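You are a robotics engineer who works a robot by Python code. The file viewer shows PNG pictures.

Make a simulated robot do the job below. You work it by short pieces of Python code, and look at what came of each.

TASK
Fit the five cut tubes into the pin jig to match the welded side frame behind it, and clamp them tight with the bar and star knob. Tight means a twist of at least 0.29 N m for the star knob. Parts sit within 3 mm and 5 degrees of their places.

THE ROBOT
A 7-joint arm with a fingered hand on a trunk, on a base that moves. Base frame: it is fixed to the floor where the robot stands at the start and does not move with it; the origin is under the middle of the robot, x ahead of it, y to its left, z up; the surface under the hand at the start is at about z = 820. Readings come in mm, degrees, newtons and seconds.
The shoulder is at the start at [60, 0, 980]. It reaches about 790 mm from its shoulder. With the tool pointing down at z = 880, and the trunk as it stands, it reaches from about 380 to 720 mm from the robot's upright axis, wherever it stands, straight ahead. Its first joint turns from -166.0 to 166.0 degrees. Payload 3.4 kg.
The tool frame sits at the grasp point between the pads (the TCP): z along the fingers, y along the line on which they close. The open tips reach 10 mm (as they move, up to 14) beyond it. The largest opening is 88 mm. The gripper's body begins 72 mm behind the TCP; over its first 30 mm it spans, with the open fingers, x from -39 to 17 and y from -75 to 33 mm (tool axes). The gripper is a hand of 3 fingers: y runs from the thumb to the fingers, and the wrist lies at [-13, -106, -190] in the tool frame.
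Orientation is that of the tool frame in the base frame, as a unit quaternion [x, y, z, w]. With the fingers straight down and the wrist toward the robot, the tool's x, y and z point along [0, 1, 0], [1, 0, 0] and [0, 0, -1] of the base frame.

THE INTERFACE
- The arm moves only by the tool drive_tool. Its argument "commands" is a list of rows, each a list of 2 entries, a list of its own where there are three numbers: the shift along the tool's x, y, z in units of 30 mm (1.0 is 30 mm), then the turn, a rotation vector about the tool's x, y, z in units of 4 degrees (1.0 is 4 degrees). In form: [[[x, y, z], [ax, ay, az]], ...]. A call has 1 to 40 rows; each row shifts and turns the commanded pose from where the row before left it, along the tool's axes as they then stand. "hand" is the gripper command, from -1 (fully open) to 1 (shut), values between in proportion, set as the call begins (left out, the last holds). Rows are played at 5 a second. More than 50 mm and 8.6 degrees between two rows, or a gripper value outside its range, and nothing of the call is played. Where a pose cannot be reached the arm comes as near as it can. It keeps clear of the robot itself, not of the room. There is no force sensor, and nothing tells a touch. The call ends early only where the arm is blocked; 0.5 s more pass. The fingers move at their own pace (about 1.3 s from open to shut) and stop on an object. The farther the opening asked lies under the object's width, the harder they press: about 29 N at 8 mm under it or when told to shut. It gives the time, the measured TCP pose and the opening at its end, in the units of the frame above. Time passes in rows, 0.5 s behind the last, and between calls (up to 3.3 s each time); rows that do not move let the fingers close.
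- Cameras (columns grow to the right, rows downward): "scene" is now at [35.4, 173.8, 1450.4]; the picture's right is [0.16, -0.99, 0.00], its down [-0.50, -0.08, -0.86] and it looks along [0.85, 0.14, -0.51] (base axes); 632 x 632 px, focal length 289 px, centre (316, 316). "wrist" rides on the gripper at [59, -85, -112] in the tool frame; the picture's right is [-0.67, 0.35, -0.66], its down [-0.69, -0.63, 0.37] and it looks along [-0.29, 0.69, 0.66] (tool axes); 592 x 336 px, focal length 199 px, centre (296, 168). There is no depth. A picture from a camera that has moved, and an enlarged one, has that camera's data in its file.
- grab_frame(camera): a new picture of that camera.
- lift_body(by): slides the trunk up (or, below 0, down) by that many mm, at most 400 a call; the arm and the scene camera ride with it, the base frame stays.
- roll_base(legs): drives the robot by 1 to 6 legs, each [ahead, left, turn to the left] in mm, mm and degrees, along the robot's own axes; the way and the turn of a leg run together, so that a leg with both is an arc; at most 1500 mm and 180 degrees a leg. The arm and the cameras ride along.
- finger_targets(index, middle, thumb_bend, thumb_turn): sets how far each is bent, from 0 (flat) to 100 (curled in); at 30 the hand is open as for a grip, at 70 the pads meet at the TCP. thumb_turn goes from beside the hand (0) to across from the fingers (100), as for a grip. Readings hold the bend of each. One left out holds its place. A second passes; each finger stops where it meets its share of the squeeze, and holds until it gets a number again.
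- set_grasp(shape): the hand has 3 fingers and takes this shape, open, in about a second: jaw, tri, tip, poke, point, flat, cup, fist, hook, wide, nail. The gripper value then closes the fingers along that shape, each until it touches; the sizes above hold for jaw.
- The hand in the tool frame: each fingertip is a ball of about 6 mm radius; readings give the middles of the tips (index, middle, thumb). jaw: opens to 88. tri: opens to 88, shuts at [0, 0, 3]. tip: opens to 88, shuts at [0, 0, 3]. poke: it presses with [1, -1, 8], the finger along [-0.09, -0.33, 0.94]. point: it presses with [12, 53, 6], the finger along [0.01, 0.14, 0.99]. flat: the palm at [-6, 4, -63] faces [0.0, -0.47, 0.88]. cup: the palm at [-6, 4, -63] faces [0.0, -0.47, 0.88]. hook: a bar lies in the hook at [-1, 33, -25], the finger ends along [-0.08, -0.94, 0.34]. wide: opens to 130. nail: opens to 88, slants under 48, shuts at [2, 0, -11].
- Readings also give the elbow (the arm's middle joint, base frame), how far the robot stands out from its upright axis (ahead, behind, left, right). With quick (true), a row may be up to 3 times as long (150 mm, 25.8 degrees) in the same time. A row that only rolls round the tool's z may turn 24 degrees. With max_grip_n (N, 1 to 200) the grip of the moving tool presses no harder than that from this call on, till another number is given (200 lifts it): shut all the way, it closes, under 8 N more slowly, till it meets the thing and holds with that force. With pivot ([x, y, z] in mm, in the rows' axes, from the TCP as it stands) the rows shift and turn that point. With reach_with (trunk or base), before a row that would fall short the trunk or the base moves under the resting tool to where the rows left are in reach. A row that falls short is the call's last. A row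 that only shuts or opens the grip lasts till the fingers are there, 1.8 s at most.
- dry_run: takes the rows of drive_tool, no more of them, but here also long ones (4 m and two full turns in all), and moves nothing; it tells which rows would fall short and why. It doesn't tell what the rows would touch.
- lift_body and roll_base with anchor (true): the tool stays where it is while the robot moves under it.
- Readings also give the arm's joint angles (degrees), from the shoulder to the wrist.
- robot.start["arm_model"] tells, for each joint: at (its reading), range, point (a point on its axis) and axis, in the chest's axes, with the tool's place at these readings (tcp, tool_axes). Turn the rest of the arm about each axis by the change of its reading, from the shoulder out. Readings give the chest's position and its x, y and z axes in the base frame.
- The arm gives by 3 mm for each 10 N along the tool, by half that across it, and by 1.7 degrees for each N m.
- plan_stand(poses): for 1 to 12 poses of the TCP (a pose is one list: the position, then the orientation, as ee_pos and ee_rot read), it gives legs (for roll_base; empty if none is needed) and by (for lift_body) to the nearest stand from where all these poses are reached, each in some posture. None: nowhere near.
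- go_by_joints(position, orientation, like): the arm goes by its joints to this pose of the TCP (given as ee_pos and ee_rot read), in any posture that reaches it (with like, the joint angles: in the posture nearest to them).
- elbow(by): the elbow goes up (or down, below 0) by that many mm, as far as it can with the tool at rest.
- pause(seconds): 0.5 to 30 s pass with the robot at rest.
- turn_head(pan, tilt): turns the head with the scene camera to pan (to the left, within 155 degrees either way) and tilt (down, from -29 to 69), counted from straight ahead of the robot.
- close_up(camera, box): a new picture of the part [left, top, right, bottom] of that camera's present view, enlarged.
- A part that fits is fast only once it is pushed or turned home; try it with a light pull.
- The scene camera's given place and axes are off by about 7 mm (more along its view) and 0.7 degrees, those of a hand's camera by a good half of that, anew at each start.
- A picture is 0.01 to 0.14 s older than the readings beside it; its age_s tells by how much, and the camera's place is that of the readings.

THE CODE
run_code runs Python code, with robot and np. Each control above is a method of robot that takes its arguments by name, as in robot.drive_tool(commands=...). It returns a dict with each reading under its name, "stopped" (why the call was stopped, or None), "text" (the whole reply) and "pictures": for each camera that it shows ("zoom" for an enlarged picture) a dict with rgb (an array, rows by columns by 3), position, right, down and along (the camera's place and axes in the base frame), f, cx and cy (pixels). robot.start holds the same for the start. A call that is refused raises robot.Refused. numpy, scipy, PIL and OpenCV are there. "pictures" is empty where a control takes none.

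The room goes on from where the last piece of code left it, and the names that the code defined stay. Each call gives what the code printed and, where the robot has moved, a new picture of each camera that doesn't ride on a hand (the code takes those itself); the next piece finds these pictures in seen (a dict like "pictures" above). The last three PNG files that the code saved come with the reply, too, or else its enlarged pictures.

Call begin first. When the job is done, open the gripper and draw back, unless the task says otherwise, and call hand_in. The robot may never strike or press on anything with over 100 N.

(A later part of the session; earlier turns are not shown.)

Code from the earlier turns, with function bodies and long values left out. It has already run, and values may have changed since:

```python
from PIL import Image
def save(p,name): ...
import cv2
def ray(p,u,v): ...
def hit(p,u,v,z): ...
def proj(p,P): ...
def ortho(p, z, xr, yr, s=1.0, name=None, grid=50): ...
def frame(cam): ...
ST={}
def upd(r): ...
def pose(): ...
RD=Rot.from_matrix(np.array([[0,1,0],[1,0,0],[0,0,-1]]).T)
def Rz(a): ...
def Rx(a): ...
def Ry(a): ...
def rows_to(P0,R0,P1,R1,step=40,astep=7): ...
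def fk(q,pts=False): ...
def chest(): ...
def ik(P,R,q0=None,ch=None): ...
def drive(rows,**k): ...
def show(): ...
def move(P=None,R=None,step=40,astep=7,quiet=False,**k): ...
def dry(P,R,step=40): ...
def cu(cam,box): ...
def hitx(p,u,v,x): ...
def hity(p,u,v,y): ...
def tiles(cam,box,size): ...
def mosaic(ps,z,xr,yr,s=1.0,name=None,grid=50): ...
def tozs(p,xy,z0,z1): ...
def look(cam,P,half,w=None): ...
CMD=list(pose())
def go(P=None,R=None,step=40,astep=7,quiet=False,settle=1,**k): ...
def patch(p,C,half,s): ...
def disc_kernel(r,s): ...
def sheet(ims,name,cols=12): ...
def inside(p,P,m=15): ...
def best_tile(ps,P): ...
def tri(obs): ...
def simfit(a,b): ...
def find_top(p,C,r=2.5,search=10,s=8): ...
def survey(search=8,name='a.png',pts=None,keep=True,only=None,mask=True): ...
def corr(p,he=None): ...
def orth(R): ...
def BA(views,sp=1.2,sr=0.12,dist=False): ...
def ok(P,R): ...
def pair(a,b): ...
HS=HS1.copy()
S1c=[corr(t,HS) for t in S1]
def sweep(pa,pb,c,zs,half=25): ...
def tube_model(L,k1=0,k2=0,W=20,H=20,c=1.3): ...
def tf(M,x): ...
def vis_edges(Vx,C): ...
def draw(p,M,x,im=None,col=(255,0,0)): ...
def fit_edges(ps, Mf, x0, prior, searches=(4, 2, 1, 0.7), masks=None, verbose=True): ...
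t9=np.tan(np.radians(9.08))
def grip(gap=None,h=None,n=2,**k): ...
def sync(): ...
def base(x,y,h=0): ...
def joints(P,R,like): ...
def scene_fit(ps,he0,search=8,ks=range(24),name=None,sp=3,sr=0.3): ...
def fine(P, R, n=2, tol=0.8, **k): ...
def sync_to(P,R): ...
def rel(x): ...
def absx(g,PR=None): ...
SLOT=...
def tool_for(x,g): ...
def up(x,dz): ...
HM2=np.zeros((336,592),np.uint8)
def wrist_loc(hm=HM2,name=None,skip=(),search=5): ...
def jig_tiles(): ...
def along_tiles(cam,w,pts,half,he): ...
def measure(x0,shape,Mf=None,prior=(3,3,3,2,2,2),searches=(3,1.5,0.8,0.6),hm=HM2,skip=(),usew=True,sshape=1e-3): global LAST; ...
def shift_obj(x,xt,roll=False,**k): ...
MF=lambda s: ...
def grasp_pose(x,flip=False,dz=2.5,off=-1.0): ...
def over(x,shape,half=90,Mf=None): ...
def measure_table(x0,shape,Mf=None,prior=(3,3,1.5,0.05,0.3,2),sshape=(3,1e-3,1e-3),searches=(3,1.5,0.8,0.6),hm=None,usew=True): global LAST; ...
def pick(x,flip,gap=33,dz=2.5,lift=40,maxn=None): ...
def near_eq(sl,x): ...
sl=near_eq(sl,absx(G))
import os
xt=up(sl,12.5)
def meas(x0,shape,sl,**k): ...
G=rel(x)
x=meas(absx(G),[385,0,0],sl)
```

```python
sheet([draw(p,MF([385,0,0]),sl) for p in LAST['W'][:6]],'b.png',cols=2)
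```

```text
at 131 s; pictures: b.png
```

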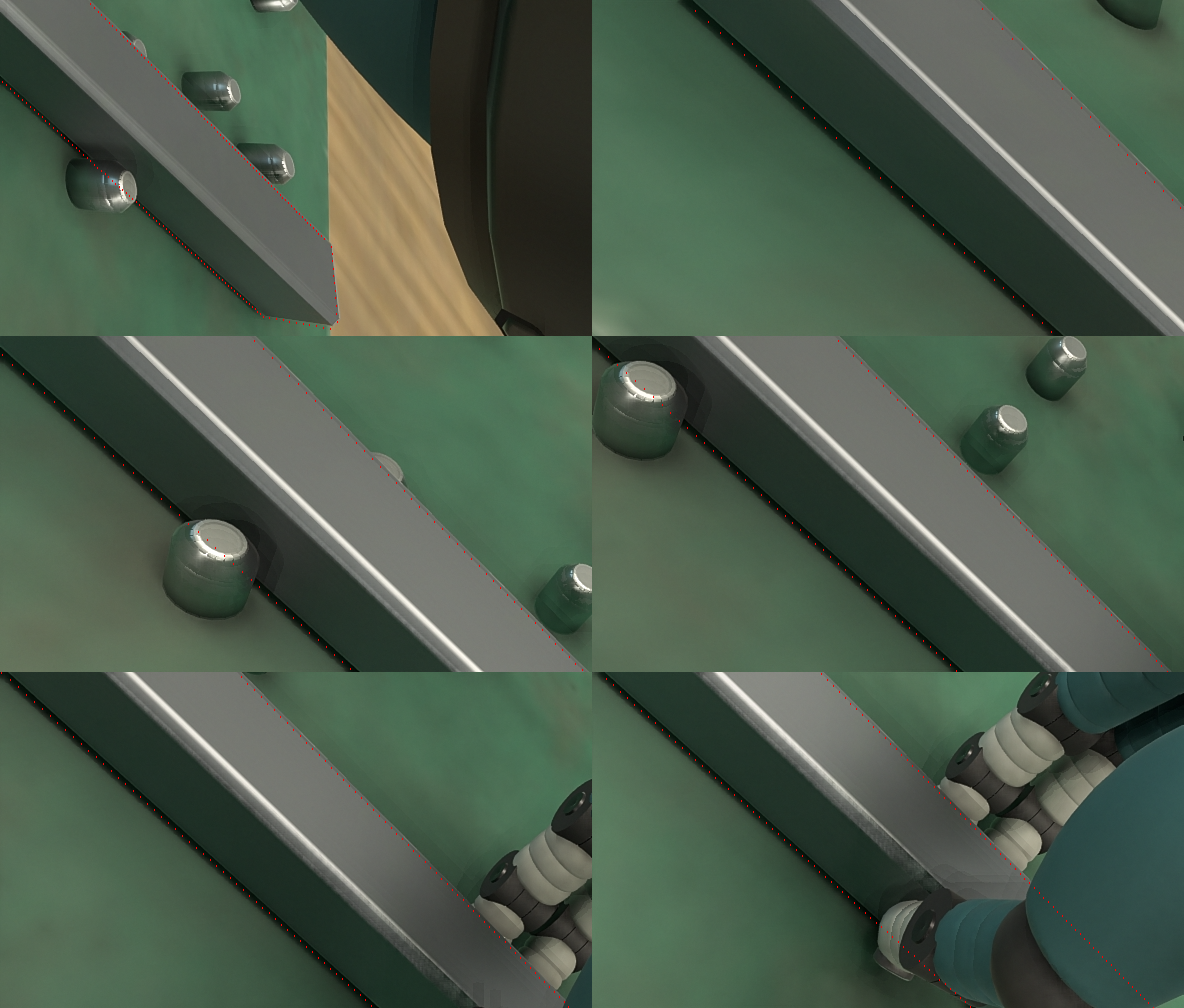

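```python
grip(34,n=4)
go(CMD[0]+[0,0,40],step=12)
go([640,330,980],Rz(50)*RD)
base(170,340)
xb=np.array([672.26,630.12,829.5,0,0,-3.47]);SB=[201.3,t9,-t9]
P_,R_=grasp_pose(xb,flip=True);print(ok(P_,R_))
go(P_+[0,0,120],R_)
go(P_+[0,0,35],R_,step=25)
x=measure_table(xb,SB,sshape=(3,.05,.05))
```

```text
gap 34.7 tips [[5.0, 23.0, 2.5], [-9.1, 23.6, 2.4], [0.2, -24.3, 1.6]] [55.0, 55.0, 52.0, 100.0]
t 135 cmd [575.32 310.06 892.91] yaw 9.7 err [-0.32 -1.36  0.59] [-0.03 -0.27 -0.17] gap 34.7 q [19.7, 29.2, 38.6, 127.3, -117.0, 20.9, 111.2]
t 137 cmd [640. 330. 980.] yaw 50.0 err [-1.9 -0.7  0.7] [-0.11  0.04  0.12] gap 34.7 q [-13.3, 26.2, -8.0, 100.9, -127.5, -35.9, 97.5]
t 138.3 P [702.2 472.6 980.3] rel [-0.11 -0.04 50.12] gap 34.7 q [-13.3, 26.2, -7.9, 101.0, -127.4, -35.9, 97.5] base [169.0, 334.4, -0.2]
True
t 140 cmd [671.26 630.18 952.  ] yaw 86.5 err [-1.66 -1.88  2.1 ] [-0.34  0.01  0.15] gap 34.7 q [-23.4, 43.2, -0.7, 79.6, -134.1, -49.2, 87.7]
t 141 cmd [671.26 630.18 867.  ] yaw 86.5 err [-0.06 -0.38  1.4 ] [-0.34  0.01  0.15] gap 34.7 q [-20.5, 54.1, 3.6, 78.2, -131.4, -41.5, 79.7]
fit [670.98 630.05 832.21   0.02  -1.31  -3.92 195.46   0.22  -0.16] sd [0.13 0.04 0.12 0.05 0.09 0.04 0.26 0.01 0.01] n 364 inl 0.96
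at 141 s; pictures: scene, a.png, b.png
```

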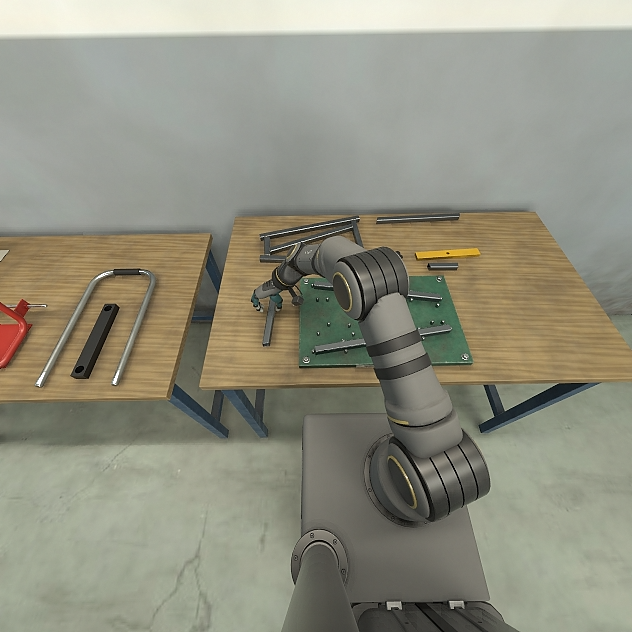

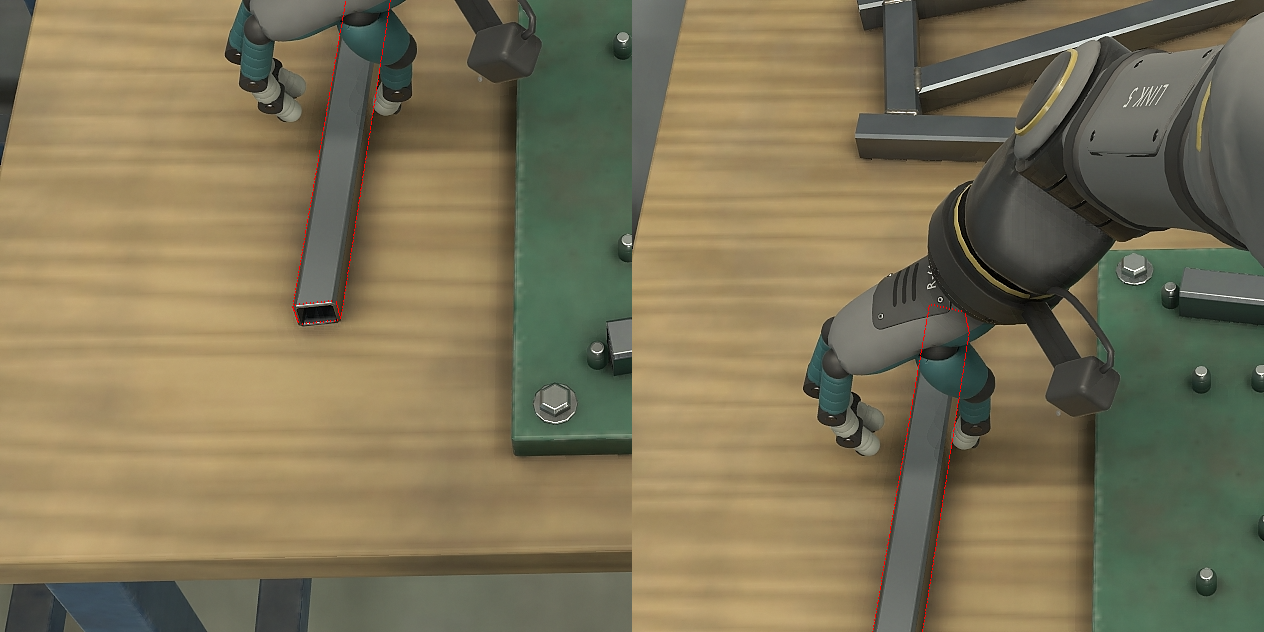

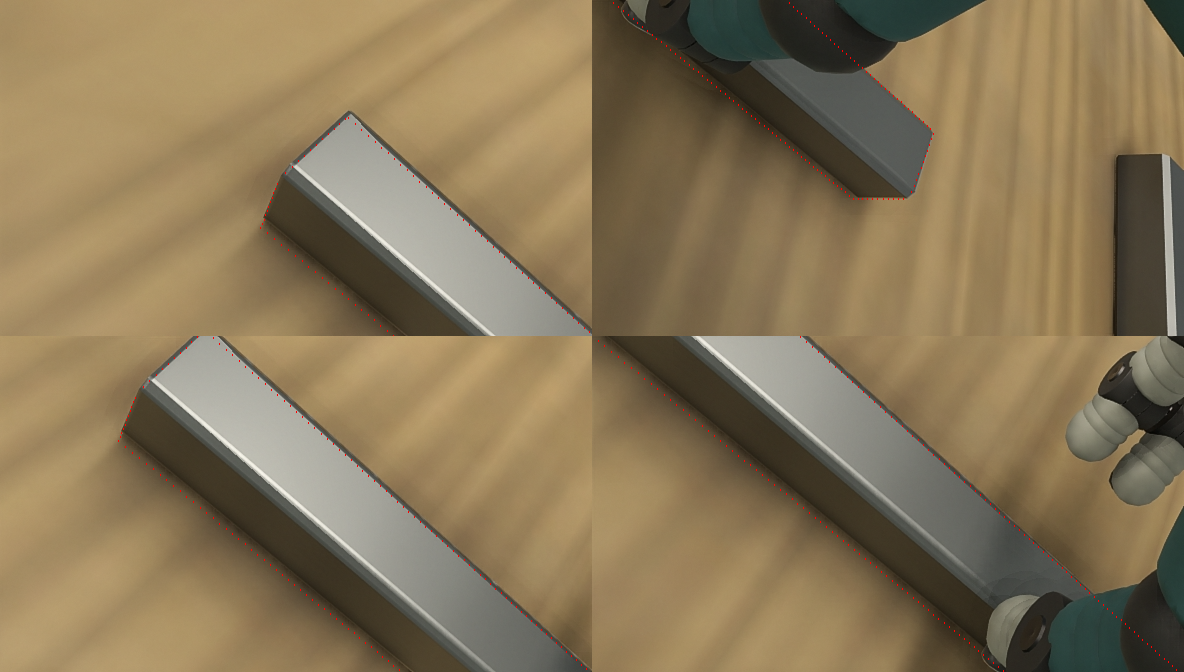

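```python
_ve=vis_edges
TOPONLY=True
def vis_edges(Vx,C):
    E=_ve(Vx,C)
    if not TOPONLY: return E
    zc=Vx[:,:,2].mean(1)
    return [(a,b,t) for a,b,t in E if Vx[a][2]>zc[a[0]] or Vx[b][2]>zc[b[0]]]
W=LAST['W']
for p,uv in [(W[0],(351,112)),(W[0],(293,163)),(W[1],(341,131)),(W[1],(324,190))]: print(hit(p,*uv,839.3))
x=fit_edges(W,MF,np.r_[xb,SB],[3,3,.01,.01,.01,2,3,.05,.05],searches=(2,1,.6))
x=fit_edges(S1c,MF,np.r_[xb,SB],[3,3,.01,.01,.01,2,3,.05,.05],searches=(2,1,.6))
```

```text
[572.04 647.48 839.3 ]
[573.33 631.14 839.3 ]
[776.36 635.17 839.3 ]
[773.08 618.79 839.3 ]
fit [673.78 631.82 829.5    0.    -0.    -3.12 201.32   0.17  -0.14] sd [0.05 0.04 0.01 0.01 0.01 0.04 0.1  0.01 0.01] n 144 inl 0.94
fit [672.35 630.36 829.5   -0.     0.    -3.54 201.83   0.17  -0.08] sd [0.04 0.03 0.01 0.01 0.01 0.03 0.09 0.01 0.01] n 153 inl 0.99
at 141 s; pictures: none, as the robot has not moved
```

```python
xb=np.array([673.2,631.2,829.5,0,0,-3.35]);SB=[201.4,t9,-t9]
G=pick(xb,True,lift=40)
go(CMD[0]+[0,0,50],step=15)
sl=np.array(SLOT['long'],float)
P_,R_=tool_for(up(sl,70),G);print(ok(P_,R_));go(P_,R_,step=25)
P_,R_=tool_for(up(sl,32),G);go(P_,R_,step=15)
TOPONLY=False
x=measure(absx(G),SB,prior=(3,3,3,0.3,2,2),searches=(4,2,1,.6));print(x[:6]-sl)
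```

```text
t 143 cmd [672.26 631.64 830.6 ] yaw 86.5 err [-0.56 -1.44  0.3 ] [-0.23  0.12  0.06] gap 34.7 q [-19.8, 59.6, 4.7, 76.1, -129.1, -39.1, 75.8]
pre-close [671.7 630.2 830.9] want [672.2  631.26 832.  ]
gap 12.4 tips [[3.2, 12.6, 2.6], [-8.8, 12.7, 3.1], [-0.4, -14.0, 2.3]] [64.0, 65.0, 63.0, 100.0]
G [-1.45  0.99  0.9 ]
t 147 cmd [672.26 631.64 870.6 ] yaw 86.5 err [-2.76 -1.04  0.4 ] [-0.23  0.12  0.06] gap 12.4 q [-21.1, 53.5, 2.8, 78.5, -129.9, -41.9, 79.1]
[[3.2, 12.6, 2.6], [-8.7, 13.4, 3.3], [-0.4, -12.8, 2.6]]
t 148 cmd [672.26 631.64 920.6 ] yaw 86.5 err [-1.56 -1.04 -1.  ] [-0.34  0.01  0.06] gap 11.8 q [-22.8, 47.0, 0.3, 79.9, -131.6, -46.2, 83.7]
True
t 150 cmd [656.61 472.63 920.5 ] yaw 90.2 err [-1.41  0.77  0.6 ] [0.12 0.23 0.04] gap 12.2 q [-4.8, 38.5, -0.8, 94.9, -131.9, -55.3, 62.4]
t 152 cmd [656.61 472.63 882.5 ] yaw 90.2 err [-2.71 -1.43 -1.1 ] [0.   0.23 0.04] gap 11.2 q [-2.8, 44.0, 1.5, 94.1, -131.1, -51.5, 58.8]
mean pin offset [-0.2  -0.09  0.  ]
scene 3 [-2.03  1.73 -6.62] [-1.15  0.02  0.67] rms 0.13515475362842272
wrist [4, 5, 7, 8, 9, 10] shift [ 0.66 -0.45 -0.17] [-0.02 -0.05  0.02] rms 0.09
fit [654.5  473.28 882.43   0.07   2.    -0.02 201.4    0.16  -0.16] sd [0.09 0.06 0.14 0.27 0.1  0.06 0.   0.   0.  ] n 72 inl 0.85
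[-3.55 -0.34 32.83  0.07  2.   -0.3 ]
at 152 s; pictures: scene, a.png, b.png
```

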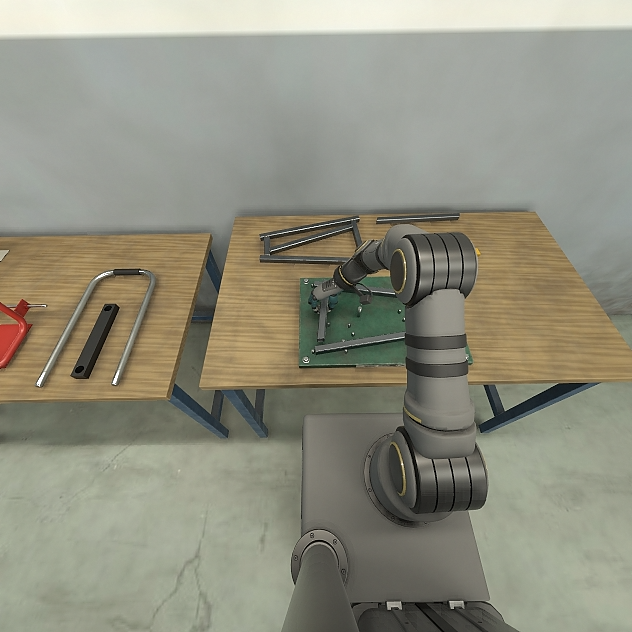

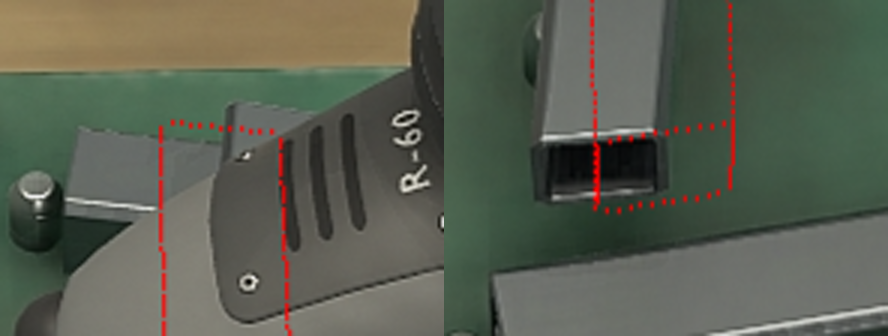

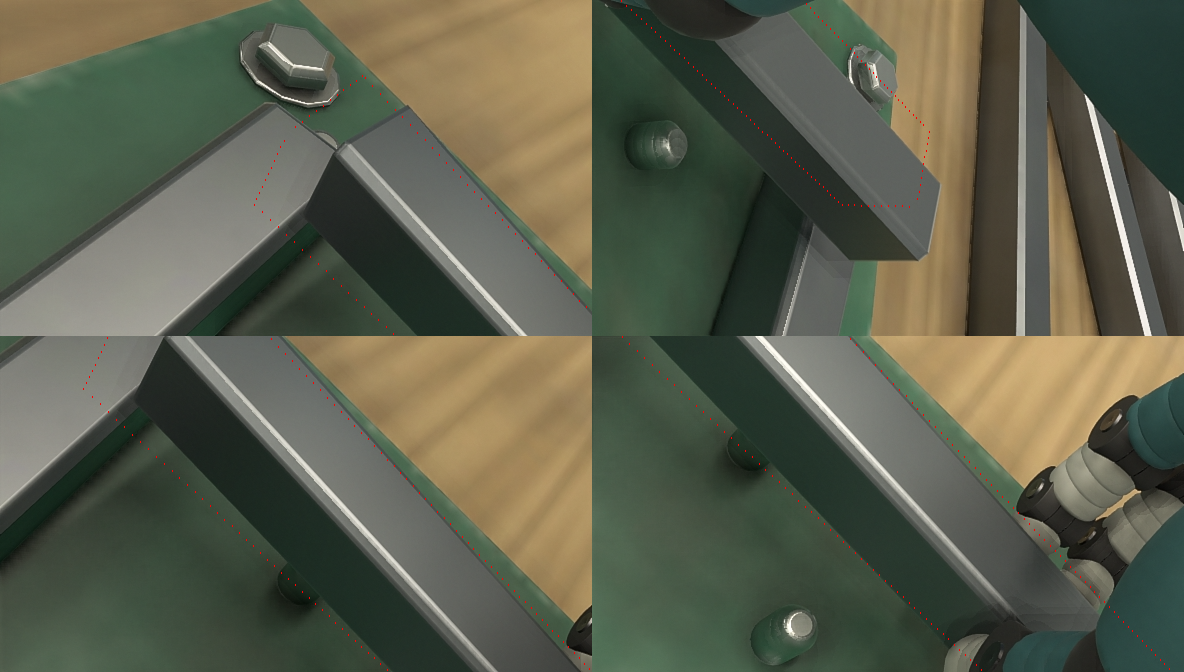

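```python
def refit(x0,shape,prior=(3,3,3,0.3,2,2),searches=(4,2,1,.6),hm=HM2,Mf=None,sshape=1e-3,nw=4):
    Mf=Mf or MF;Tc,Wt,w=LAST['T'],LAST['W'],LAST['w'];L=shape[0]
    def masks(p,Q):
        if p['rgb'].shape[0]==632: return np.zeros(len(Q),bool)
        U=np.round(proj(w,Q)).astype(int);return hm[U[:,1].clip(0,335),U[:,0].clip(0,591)]>0
    x=fit_edges(Tc+Wt,Mf,np.r_[x0[:6],shape],np.r_[prior,np.ones(len(shape))*sshape],searches=searches,masks=masks)
    M=Mf(x[6:]);ends=tf(np.array([[L/2,0,0],[-L/2,0,0]]),x);ims=[]
    for Q in ends:
        p=best_tile(Tc,Q);ims.append(cv2.resize(cv2.getRectSubPix(draw(p,M,x),(148,112),tuple(proj(p,Q))),(444,336),interpolation=cv2.INTER_CUBIC))
    Image.fromarray(np.hstack(ims)).save('a.png')
    if Wt: sheet([draw(p,M,x) for p in Wt[:nw]],'b.png',cols=2)
    LAST['x']=x;return x
x=refit([655,473.3,882,0,0,-5.7],SB,prior=(3,3,3,2,3,3));print(x[:6]-sl)
```

```text
fit [657.45 472.67 879.9   -1.79  -0.51  -5.77 201.4    0.16  -0.16] sd [0.04 0.03 0.05 0.27 0.03 0.02 0.   0.   0.  ] n 277 inl 0.87
[-0.6  -0.95 30.3  -1.79 -0.51 -6.05]
at 152 s; pictures: a.png, b.png
```

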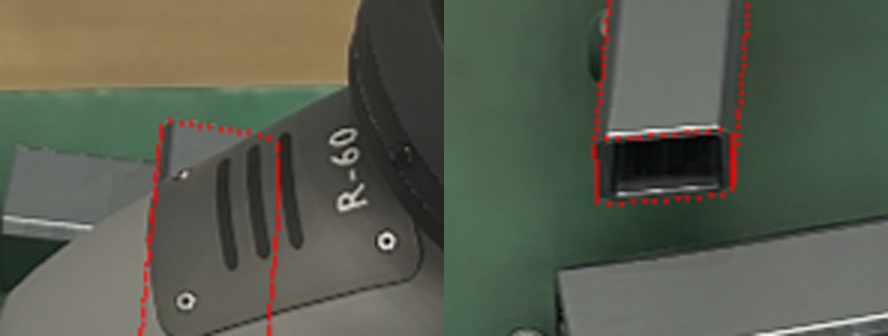

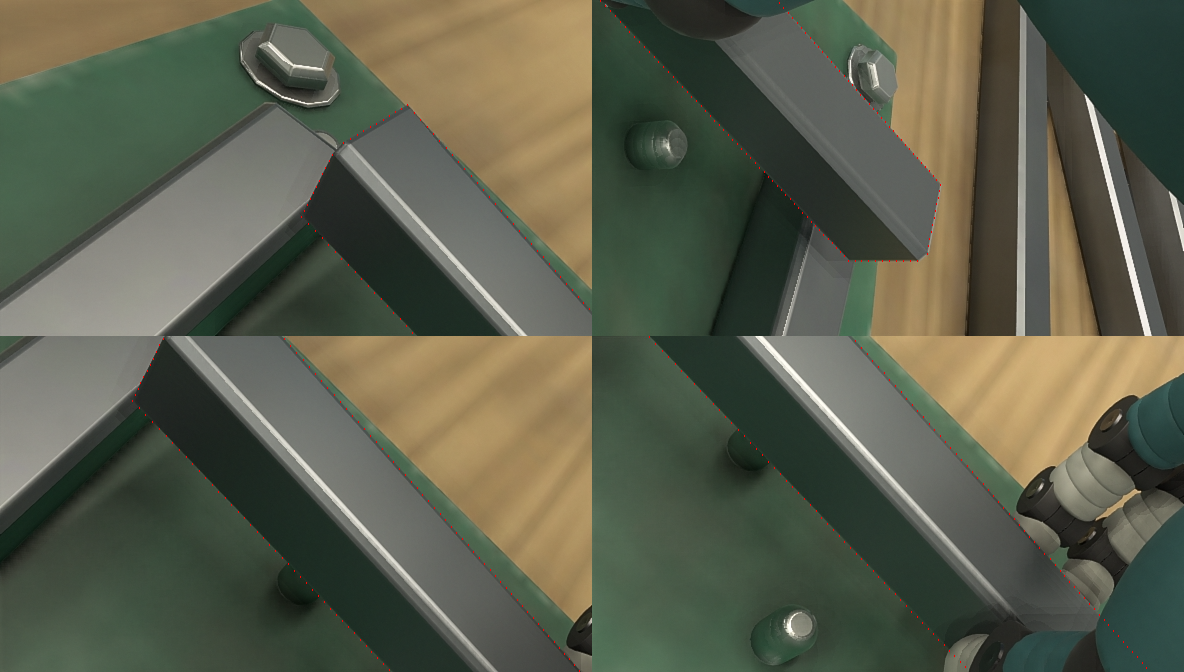

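```python
x[3]=0;G=rel(x)
shift_obj(x,up(sl,23),step=4,astep=2)
x=measure(absx(G),SB,prior=(3,3,3,1,2,2),searches=(4,2,1,.6));print(x[:6]-sl)
```

```text
t 153 cmd [657.4  473.21 875.23] yaw 96.2 err [-1.8  -0.21 -0.53] [-0.01 -0.06 -0.06] gap 11.2 q [-3.5, 47.1, 1.2, 89.9, -134.0, -55.2, 56.9]
mean pin offset [-0.04  0.06  0.  ]
scene 4 [-1.94  1.76 -6.58] [-1.16  0.02  0.65] rms 0.10786379903497434
wrist [7, 8, 9, 10] shift [ 0.   -0.97  0.96] [-0.01 -0.   -0.06] rms 0.10
fit [655.83 475.12 875.26   0.8    0.99   0.08 201.4    0.16  -0.16] sd [0.08 0.07 0.1  0.48 0.07 0.06 0.   0.   0.  ] n 82 inl 0.83
[-2.22  1.5  25.66  0.8   0.99 -0.2 ]
at 153 s; pictures: scene, a.png, b.png
```

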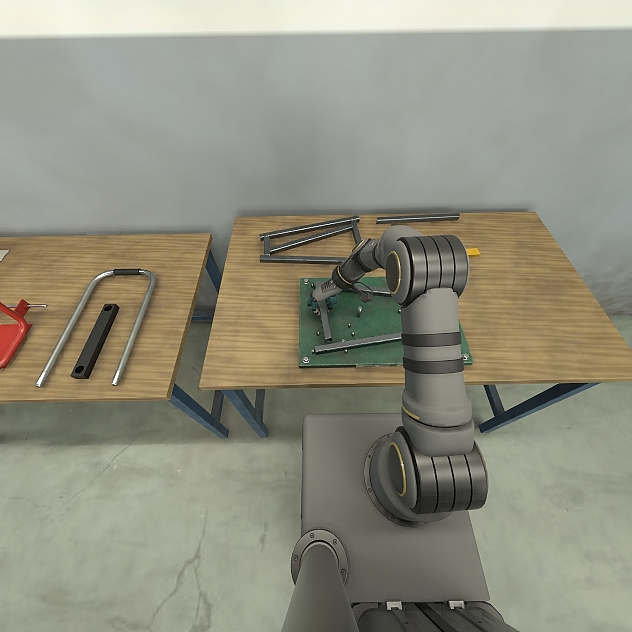

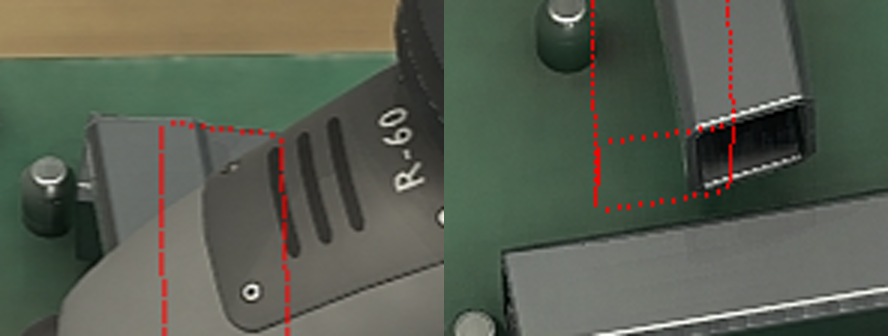

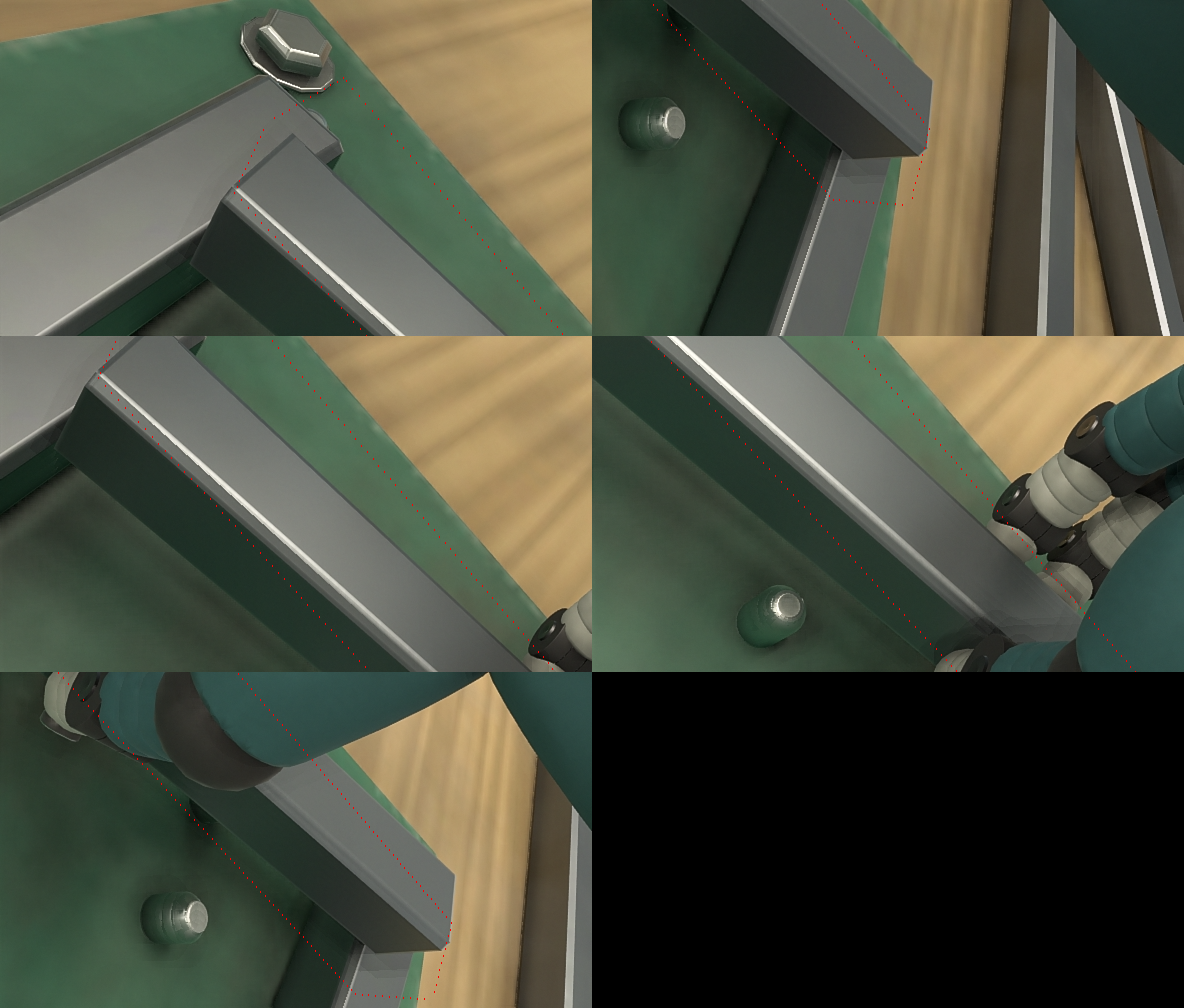

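```python
ims=[]
for i in range(6):
    upd(robot.pause(seconds=0.5+0.1*i));w=corr(frame('wrist'));ims.append(draw(w,MF(SB),absx(G)));print(ST['clock'],ST['finger_gap'],ST['fingertips'],ST['bend'])
sheet(ims,'a.png',cols=2)
```

```text
153.4 11.2 [[5.1, 11.4, 2.4], [-11.1, 13.4, 3.2], [-2.7, -14.8, 1.1]] [65.0, 63.0, 63.0, 100.0]
154.0 11.2 [[5.1, 11.4, 2.4], [-11.1, 13.4, 3.2], [-2.7, -14.8, 1.1]] [65.0, 63.0, 63.0, 100.0]
154.7 11.4 [[6.5, 11.5, 2.8], [-10.2, 13.9, 3.4], [-0.7, -14.3, 1.7]] [65.0, 64.0, 63.0, 100.0]
155.5 11.4 [[6.5, 11.5, 2.8], [-8.6, 12.0, 2.9], [0.1, -14.2, 1.6]] [65.0, 65.0, 63.0, 100.0]
156.4 11.4 [[6.5, 11.5, 2.8], [-8.6, 12.0, 2.9], [0.1, -14.2, 1.6]] [65.0, 65.0, 63.0, 100.0]
157.4 11.4 [[6.5, 11.5, 2.8], [-8.6, 12.0, 2.9], [0.1, -14.2, 1.6]] [65.0, 65.0, 63.0, 100.0]
at 157 s; pictures: scene, a.png
```

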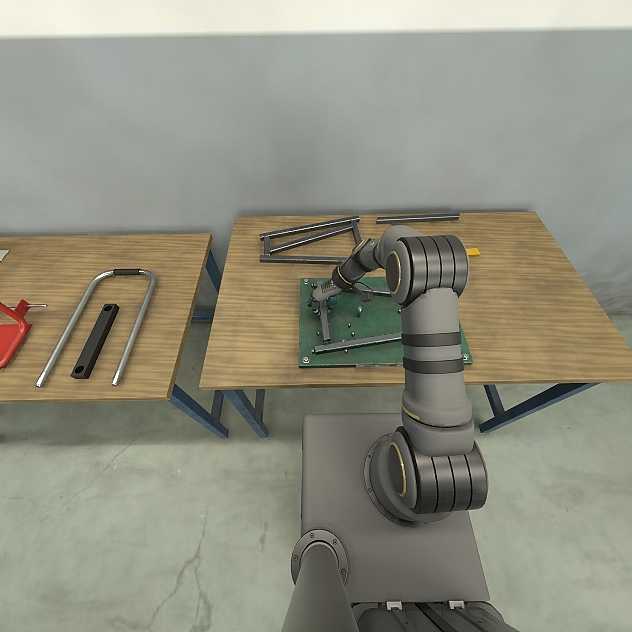

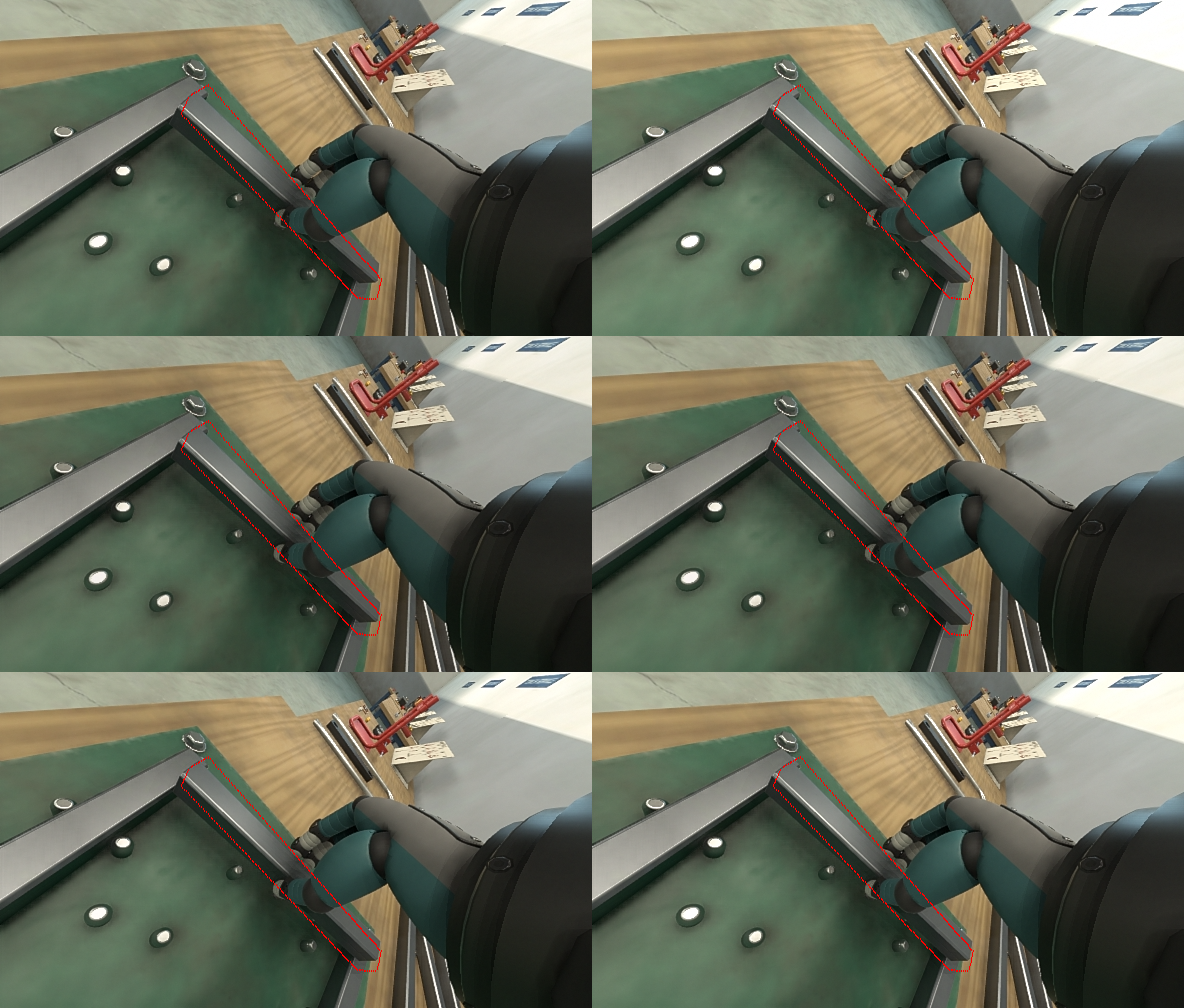

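```python
def score(ps,M,x,w,hm):
    Vx=tf(M,x);tot=0
    for p in ps:
        if '_g' not in p:
            im=cv2.GaussianBlur(np.asarray(p['rgb']).astype(np.float32),(0,0),2.5 if p['rgb'].shape[0]!=632 else 1.5)
            p['_g']=(cv2.Sobel(im,-1,1,0)/8,cv2.Sobel(im,-1,0,1)/8)
        gx,gy=p['_g'];C=np.array(p['position']);h,wd=gx.shape[:2]
        for a,b,t in _ve(Vx,C):
            if t==0: continue
            A,B=Vx[a],Vx[b];ln=np.linalg.norm(A-B)
            if ln<6: continue
            n=int(ln/3);Q=A+(B-A)*((np.arange(n)+.5)/n)[:,None];Q=Q[(Q-C)@p['along']>20]
            if not len(Q): continue
            U=proj(p,Q);dU=proj(p,Q+(B-A)/ln)-U;dU/=np.linalg.norm(dU,axis=1)[:,None]
            k=(U[:,0]>2)&(U[:,0]<wd-2)&(U[:,1]>2)&(U[:,1]<h-2)
            if h!=632:
                V=np.round(proj(w,Q)).astype(int);k&=hm[V[:,1].clip(0,335),V[:,0].clip(0,591)]==0
            I=U[k].astype(int);d=dU[k]
            g=np.linalg.norm(-gx[I[:,1],I[:,0]]*d[:,1:2]+gy[I[:,1],I[:,0]]*d[:,0:1],axis=1)
            tot+=np.minimum(g,4).sum()
    return tot
def coarse(x0,shape,Mf=None,hm=HM2,dyaw=9,dp=4):
    M=(Mf or MF)(shape);ps=LAST['T']+LAST['W'];c=[]
    for dy in np.arange(-dyaw,dyaw+.1,1.0):
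        for p_ in np.arange(-dp,dp+.1,2):
            x=np.array(x0[:6],float);x[5]+=dy;x[4]+=p_;c.append((score(ps,M,x,LAST['w'],hm),dy,p_))
    c.sort(reverse=True);print([(int(a),b,d) for a,b,d in np.array(c[:3]).tolist()])
    x=np.array(x0[:6],float);x[5]+=c[0][1];x[4]+=c[0][2];return x
def shoot(x0,L,hm=HM2,skip=()):
    global LAST
    T=jig_tiles();h=scene_fit(T,HS,search=5,ks=[k for k in range(24) if k not in skip],sp=1.0,sr=0.1);Tc=[corr(t,h) for t in T]
    hw=wrist_loc(hm,skip=skip);w=corr(frame('wrist'),hw)
    pts=tf(np.c_[np.r_[-L/2,L/2,np.linspace(-L/2,L/2,25)],np.zeros(27),np.zeros(27)],np.array(x0,float))
    pts=[Q for Q in pts if inside(w,Q,0)>0 and not hm[tuple(np.floor(proj(w,Q)[::-1]).astype(int))]]
    LAST=dict(T=Tc,W=along_tiles('wrist',w,pts,75,hw),w=w)
def meas2(x0,shape,sl,nw=2,**k):
    x0=np.array(x0,float);x0[3]=0
    shoot(x0,shape[0]);x1=coarse(x0,shape,**k);x=refit(x1,shape,prior=(3,3,3,1,2,2),searches=(3,1.5,.8,.6),nw=nw);print('off',x[:6]-sl);return x
grip(h=1,n=5,max_grip_n=14)
for i in range(3):
    upd(robot.pause(seconds=1));print(ST['clock'],ST['finger_gap'],ST['fingertips'],ST['bend'])
x0=absx(G);x0[5]+=5
x=meas2(x0,SB,sl)
```

```text
gap 13.9 tips [[4.0, 12.2, 2.9], [-8.6, 12.0, 2.9], [1.1, -14.7, 3.1]] [64.0, 65.0, 63.0, 100.0]
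159.8 13.4 [[3.8, 11.5, 2.9], [-8.6, 12.0, 2.9], [-0.1, -14.7, 3.5]] [65.0, 65.0, 63.0, 100.0]
160.8 13.4 [[3.8, 11.5, 2.9], [-8.6, 12.0, 2.9], [-0.1, -14.7, 3.5]] [65.0, 65.0, 63.0, 100.0]
161.8 14.3 [[4.4, 11.8, 3.3], [-8.7, 13.3, 3.1], [-1.2, -14.6, 3.3]] [65.0, 64.0, 63.0, 100.0]
mean pin offset [-0.05  0.08  0.  ]
scene 8 [-2.07  1.68 -6.47] [-1.16  0.04  0.76] rms 0.13479946669625847
wrist [7, 8, 9, 10] shift [ 0.1  -1.11  0.99] [-0.02 -0.01 -0.03] rms 0.09
[(839, 2.0, 2.0), (776, 0.0, 0.0), (769, 1.0, 0.0)]
fit [660.11 474.48 872.11  -1.8    1.78   6.92 201.4    0.16  -0.16] sd [0.05 0.05 0.05 0.33 0.03 0.04 0.   0.   0.  ] n 219 inl 0.87
off [ 2.06  0.86 22.51 -1.8   1.78  6.64]
at 162 s; pictures: scene, a.png, b.png
```

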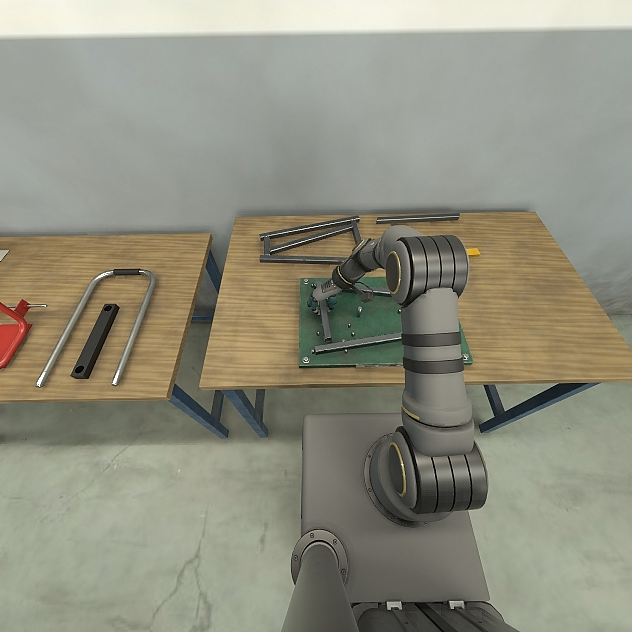

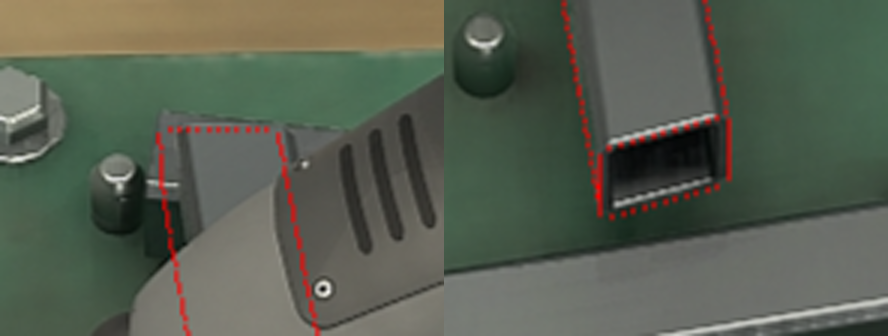

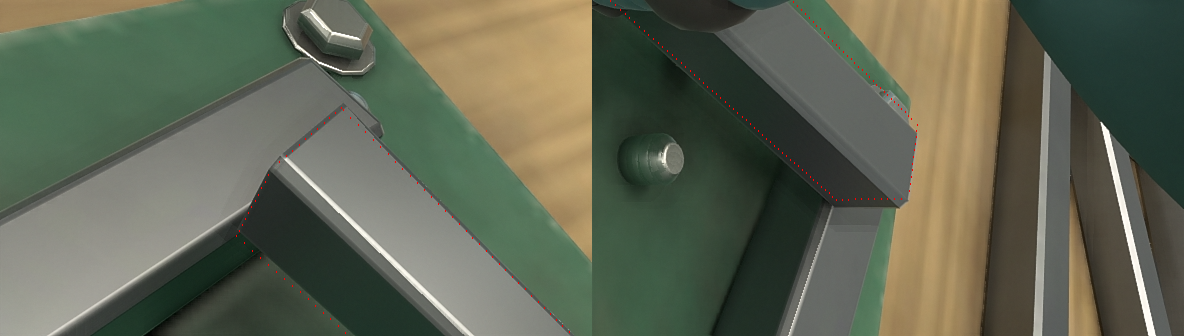

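```python
x=refit([659.5,474,872.5,0,1,5.5],SB,prior=(3,3,3,1,2,2),searches=(3,1.5,.8,.6),nw=2);print(x[:6]-sl)
x[3]=0;G=rel(x)
shift_obj(x,up(sl,24),step=4,astep=2)
print(ST['fingertips'])
x=meas2(absx(G),SB,sl)
```

```text
fit [659.97 474.21 871.56  -3.     1.45   5.85 201.4    0.16  -0.16] sd [0.05 0.03 0.05 0.31 0.03 0.02 0.   0.   0.  ] n 243 inl 0.94
[ 1.92  0.59 21.96 -3.    1.45  5.57]
t 163 cmd [655.26 473.05 877.16] yaw 90.7 err [-1.26 -1.15 -0.66] [-0.27  0.14  0.  ] gap 14.0 q [-3.0, 44.0, 1.6, 95.3, -130.2, -49.9, 56.8]
[[4.4, 11.8, 3.3], [-8.7, 13.3, 3.1], [0.2, -15.2, 3.5]]
mean pin offset [-0.03  0.1   0.  ]
scene 5 [-1.8   1.79 -6.16] [-1.15  0.02  0.74] rms 0.19332184360420507
wrist [5, 7, 8, 9, 10] shift [-1.05  0.49 -0.35] [-0.01  0.06 -0.01] rms 0.09
[(946, -2.0, 2.0), (825, -3.0, 0.0), (799, 0.0, 4.0)]
fit [657.41 472.96 873.2   -0.02   2.16  -1.69 201.4    0.16  -0.16] sd [0.05 0.04 0.06 0.37 0.03 0.03 0.   0.   0.  ] n 204 inl 0.93
off [-0.64 -0.66 23.6  -0.02  2.16 -1.97]
at 163 s; pictures: scene, a.png, b.png
```

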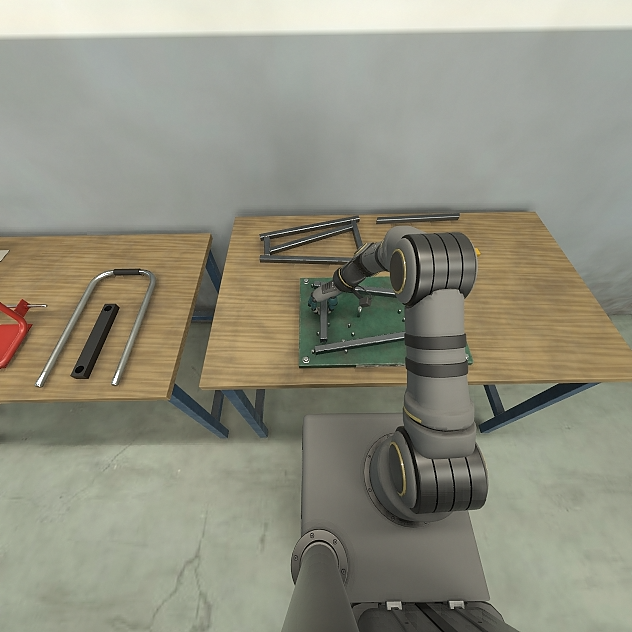

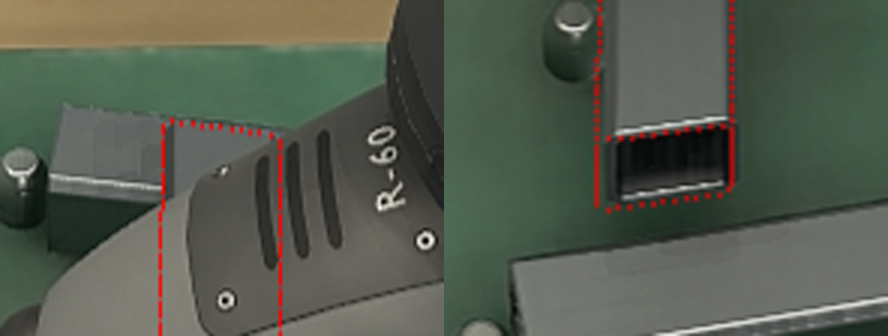

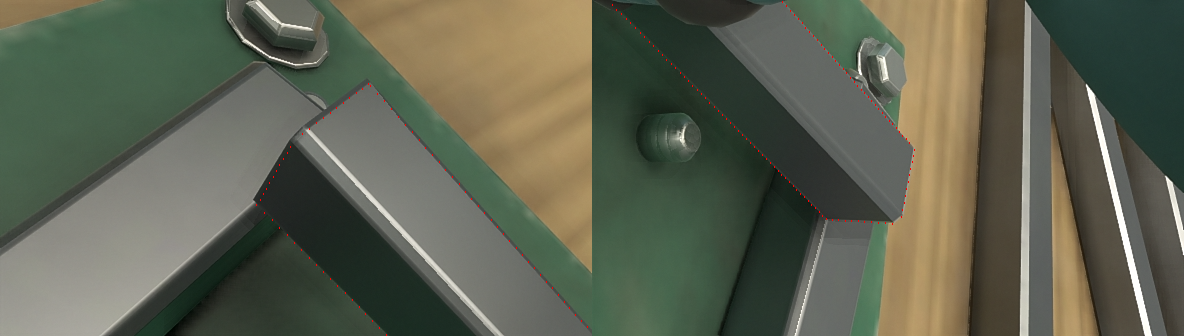

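```python
x[3]=0;x[5]=-1.0;x[4]=1.8;G=rel(x)
shift_obj(x,up(sl,22.5),step=4,astep=2,settle=0)
go(CMD[0]+[0,0,-9],step=2)
x=meas2(absx(G),SB,sl)
```

```text
t 164 cmd [655.82 473.64 875.95] yaw 92.0 err [-0.02  0.26  0.55] [-0.26  0.33 -0.25] gap 13.9 q [-2.8, 43.8, 2.0, 95.8, -129.9, -49.0, 54.8]
t 165 cmd [655.82 473.64 866.95] yaw 92.0 err [-1.52 -0.34 -1.15] [-0.26  0.33 -0.25] gap 13.9 q [-2.6, 45.0, 2.2, 95.6, -129.4, -48.2, 53.7]
mean pin offset [0.14 0.   0.  ]
scene 4 [-1.8   1.89 -5.99] [-1.16  0.02  0.7 ] rms 0.10054309855411128
wrist [5, 7, 8, 9, 10] shift [ 0.5  -0.32 -0.02] [-0.04  0.02 -0.02] rms 0.10
[(1010, -1.0, 0.0), (944, 1.0, 2.0), (839, -2.0, -2.0)]
fit [658.04 473.73 863.67  -0.96   0.21  -0.73 201.4    0.16  -0.16] sd [0.04 0.04 0.05 0.37 0.03 0.03 0.   0.   0.  ] n 222 inl 0.92
off [-0.01  0.11 14.07 -0.96  0.21 -1.01]
at 165 s; pictures: scene, a.png, b.png
```

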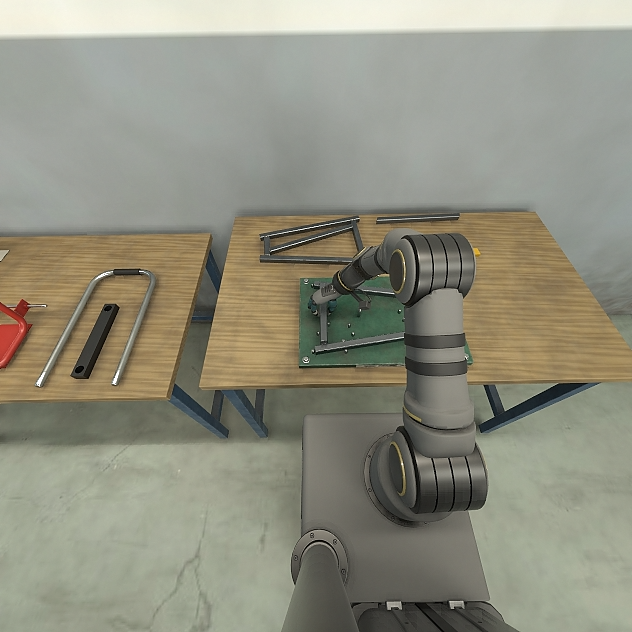

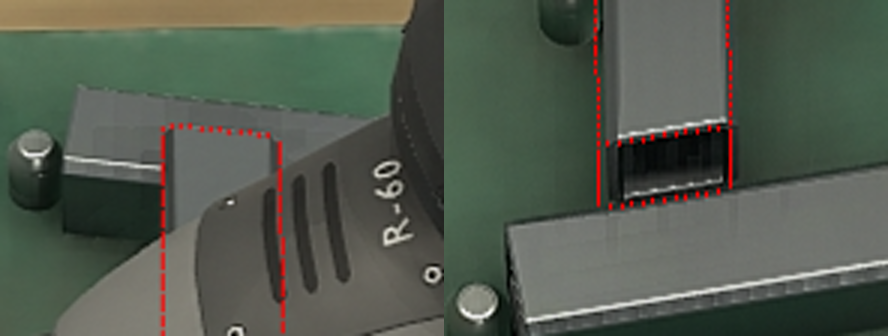

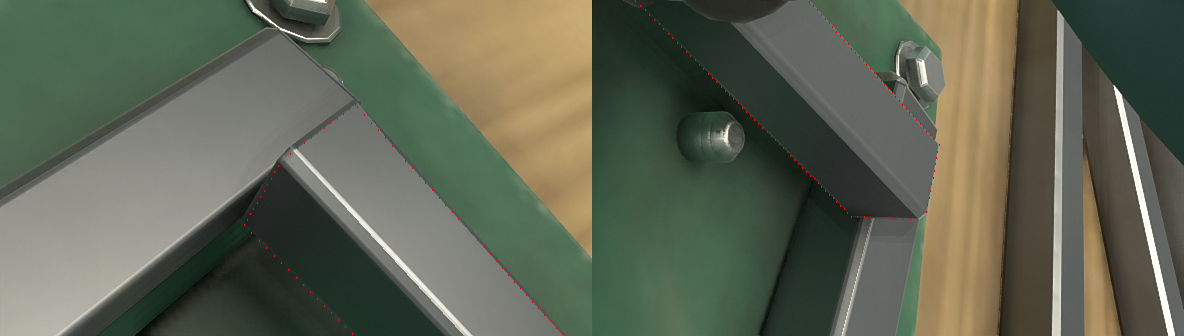

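```python
x[5]=-0.3
shift_obj(x,up(sl,0),step=2)
def check(sl,shape,nw=2):
    shoot(sl,shape[0]);M=MF(shape);L=shape[0];ims=[]
    for Q in tf(np.array([[L/2,0,0],[-L/2,0,0]]),sl):
        p=best_tile(LAST['T'],Q);ims.append(cv2.resize(cv2.getRectSubPix(draw(p,M,sl),(148,112),tuple(proj(p,Q))),(444,336),interpolation=cv2.INTER_CUBIC))
    Image.fromarray(np.hstack(ims)).save('a.png');sheet([draw(p,M,sl) for p in LAST['W'][:nw]],'b.png',cols=2)
check(sl,SB)
```

```text
t 167 cmd [655.83 473.49 852.87] yaw 92.5 err [-1.83 -0.39 -1.57] [ 0.2   0.09 -0.36] gap 13.3 q [-1.9, 47.3, 2.8, 95.2, -128.2, -47.2, 50.9]
mean pin offset [-0.05  0.08  0.  ]
scene 6 [-1.79  1.75 -5.75] [-1.16  0.02  0.73] rms 0.10669728394276233
wrist [4, 7, 8, 9, 10] shift [-0.33 -0.45  0.01] [ 0.01 -0.03  0.09] rms 0.11
at 167 s; pictures: scene, a.png, b.png
```

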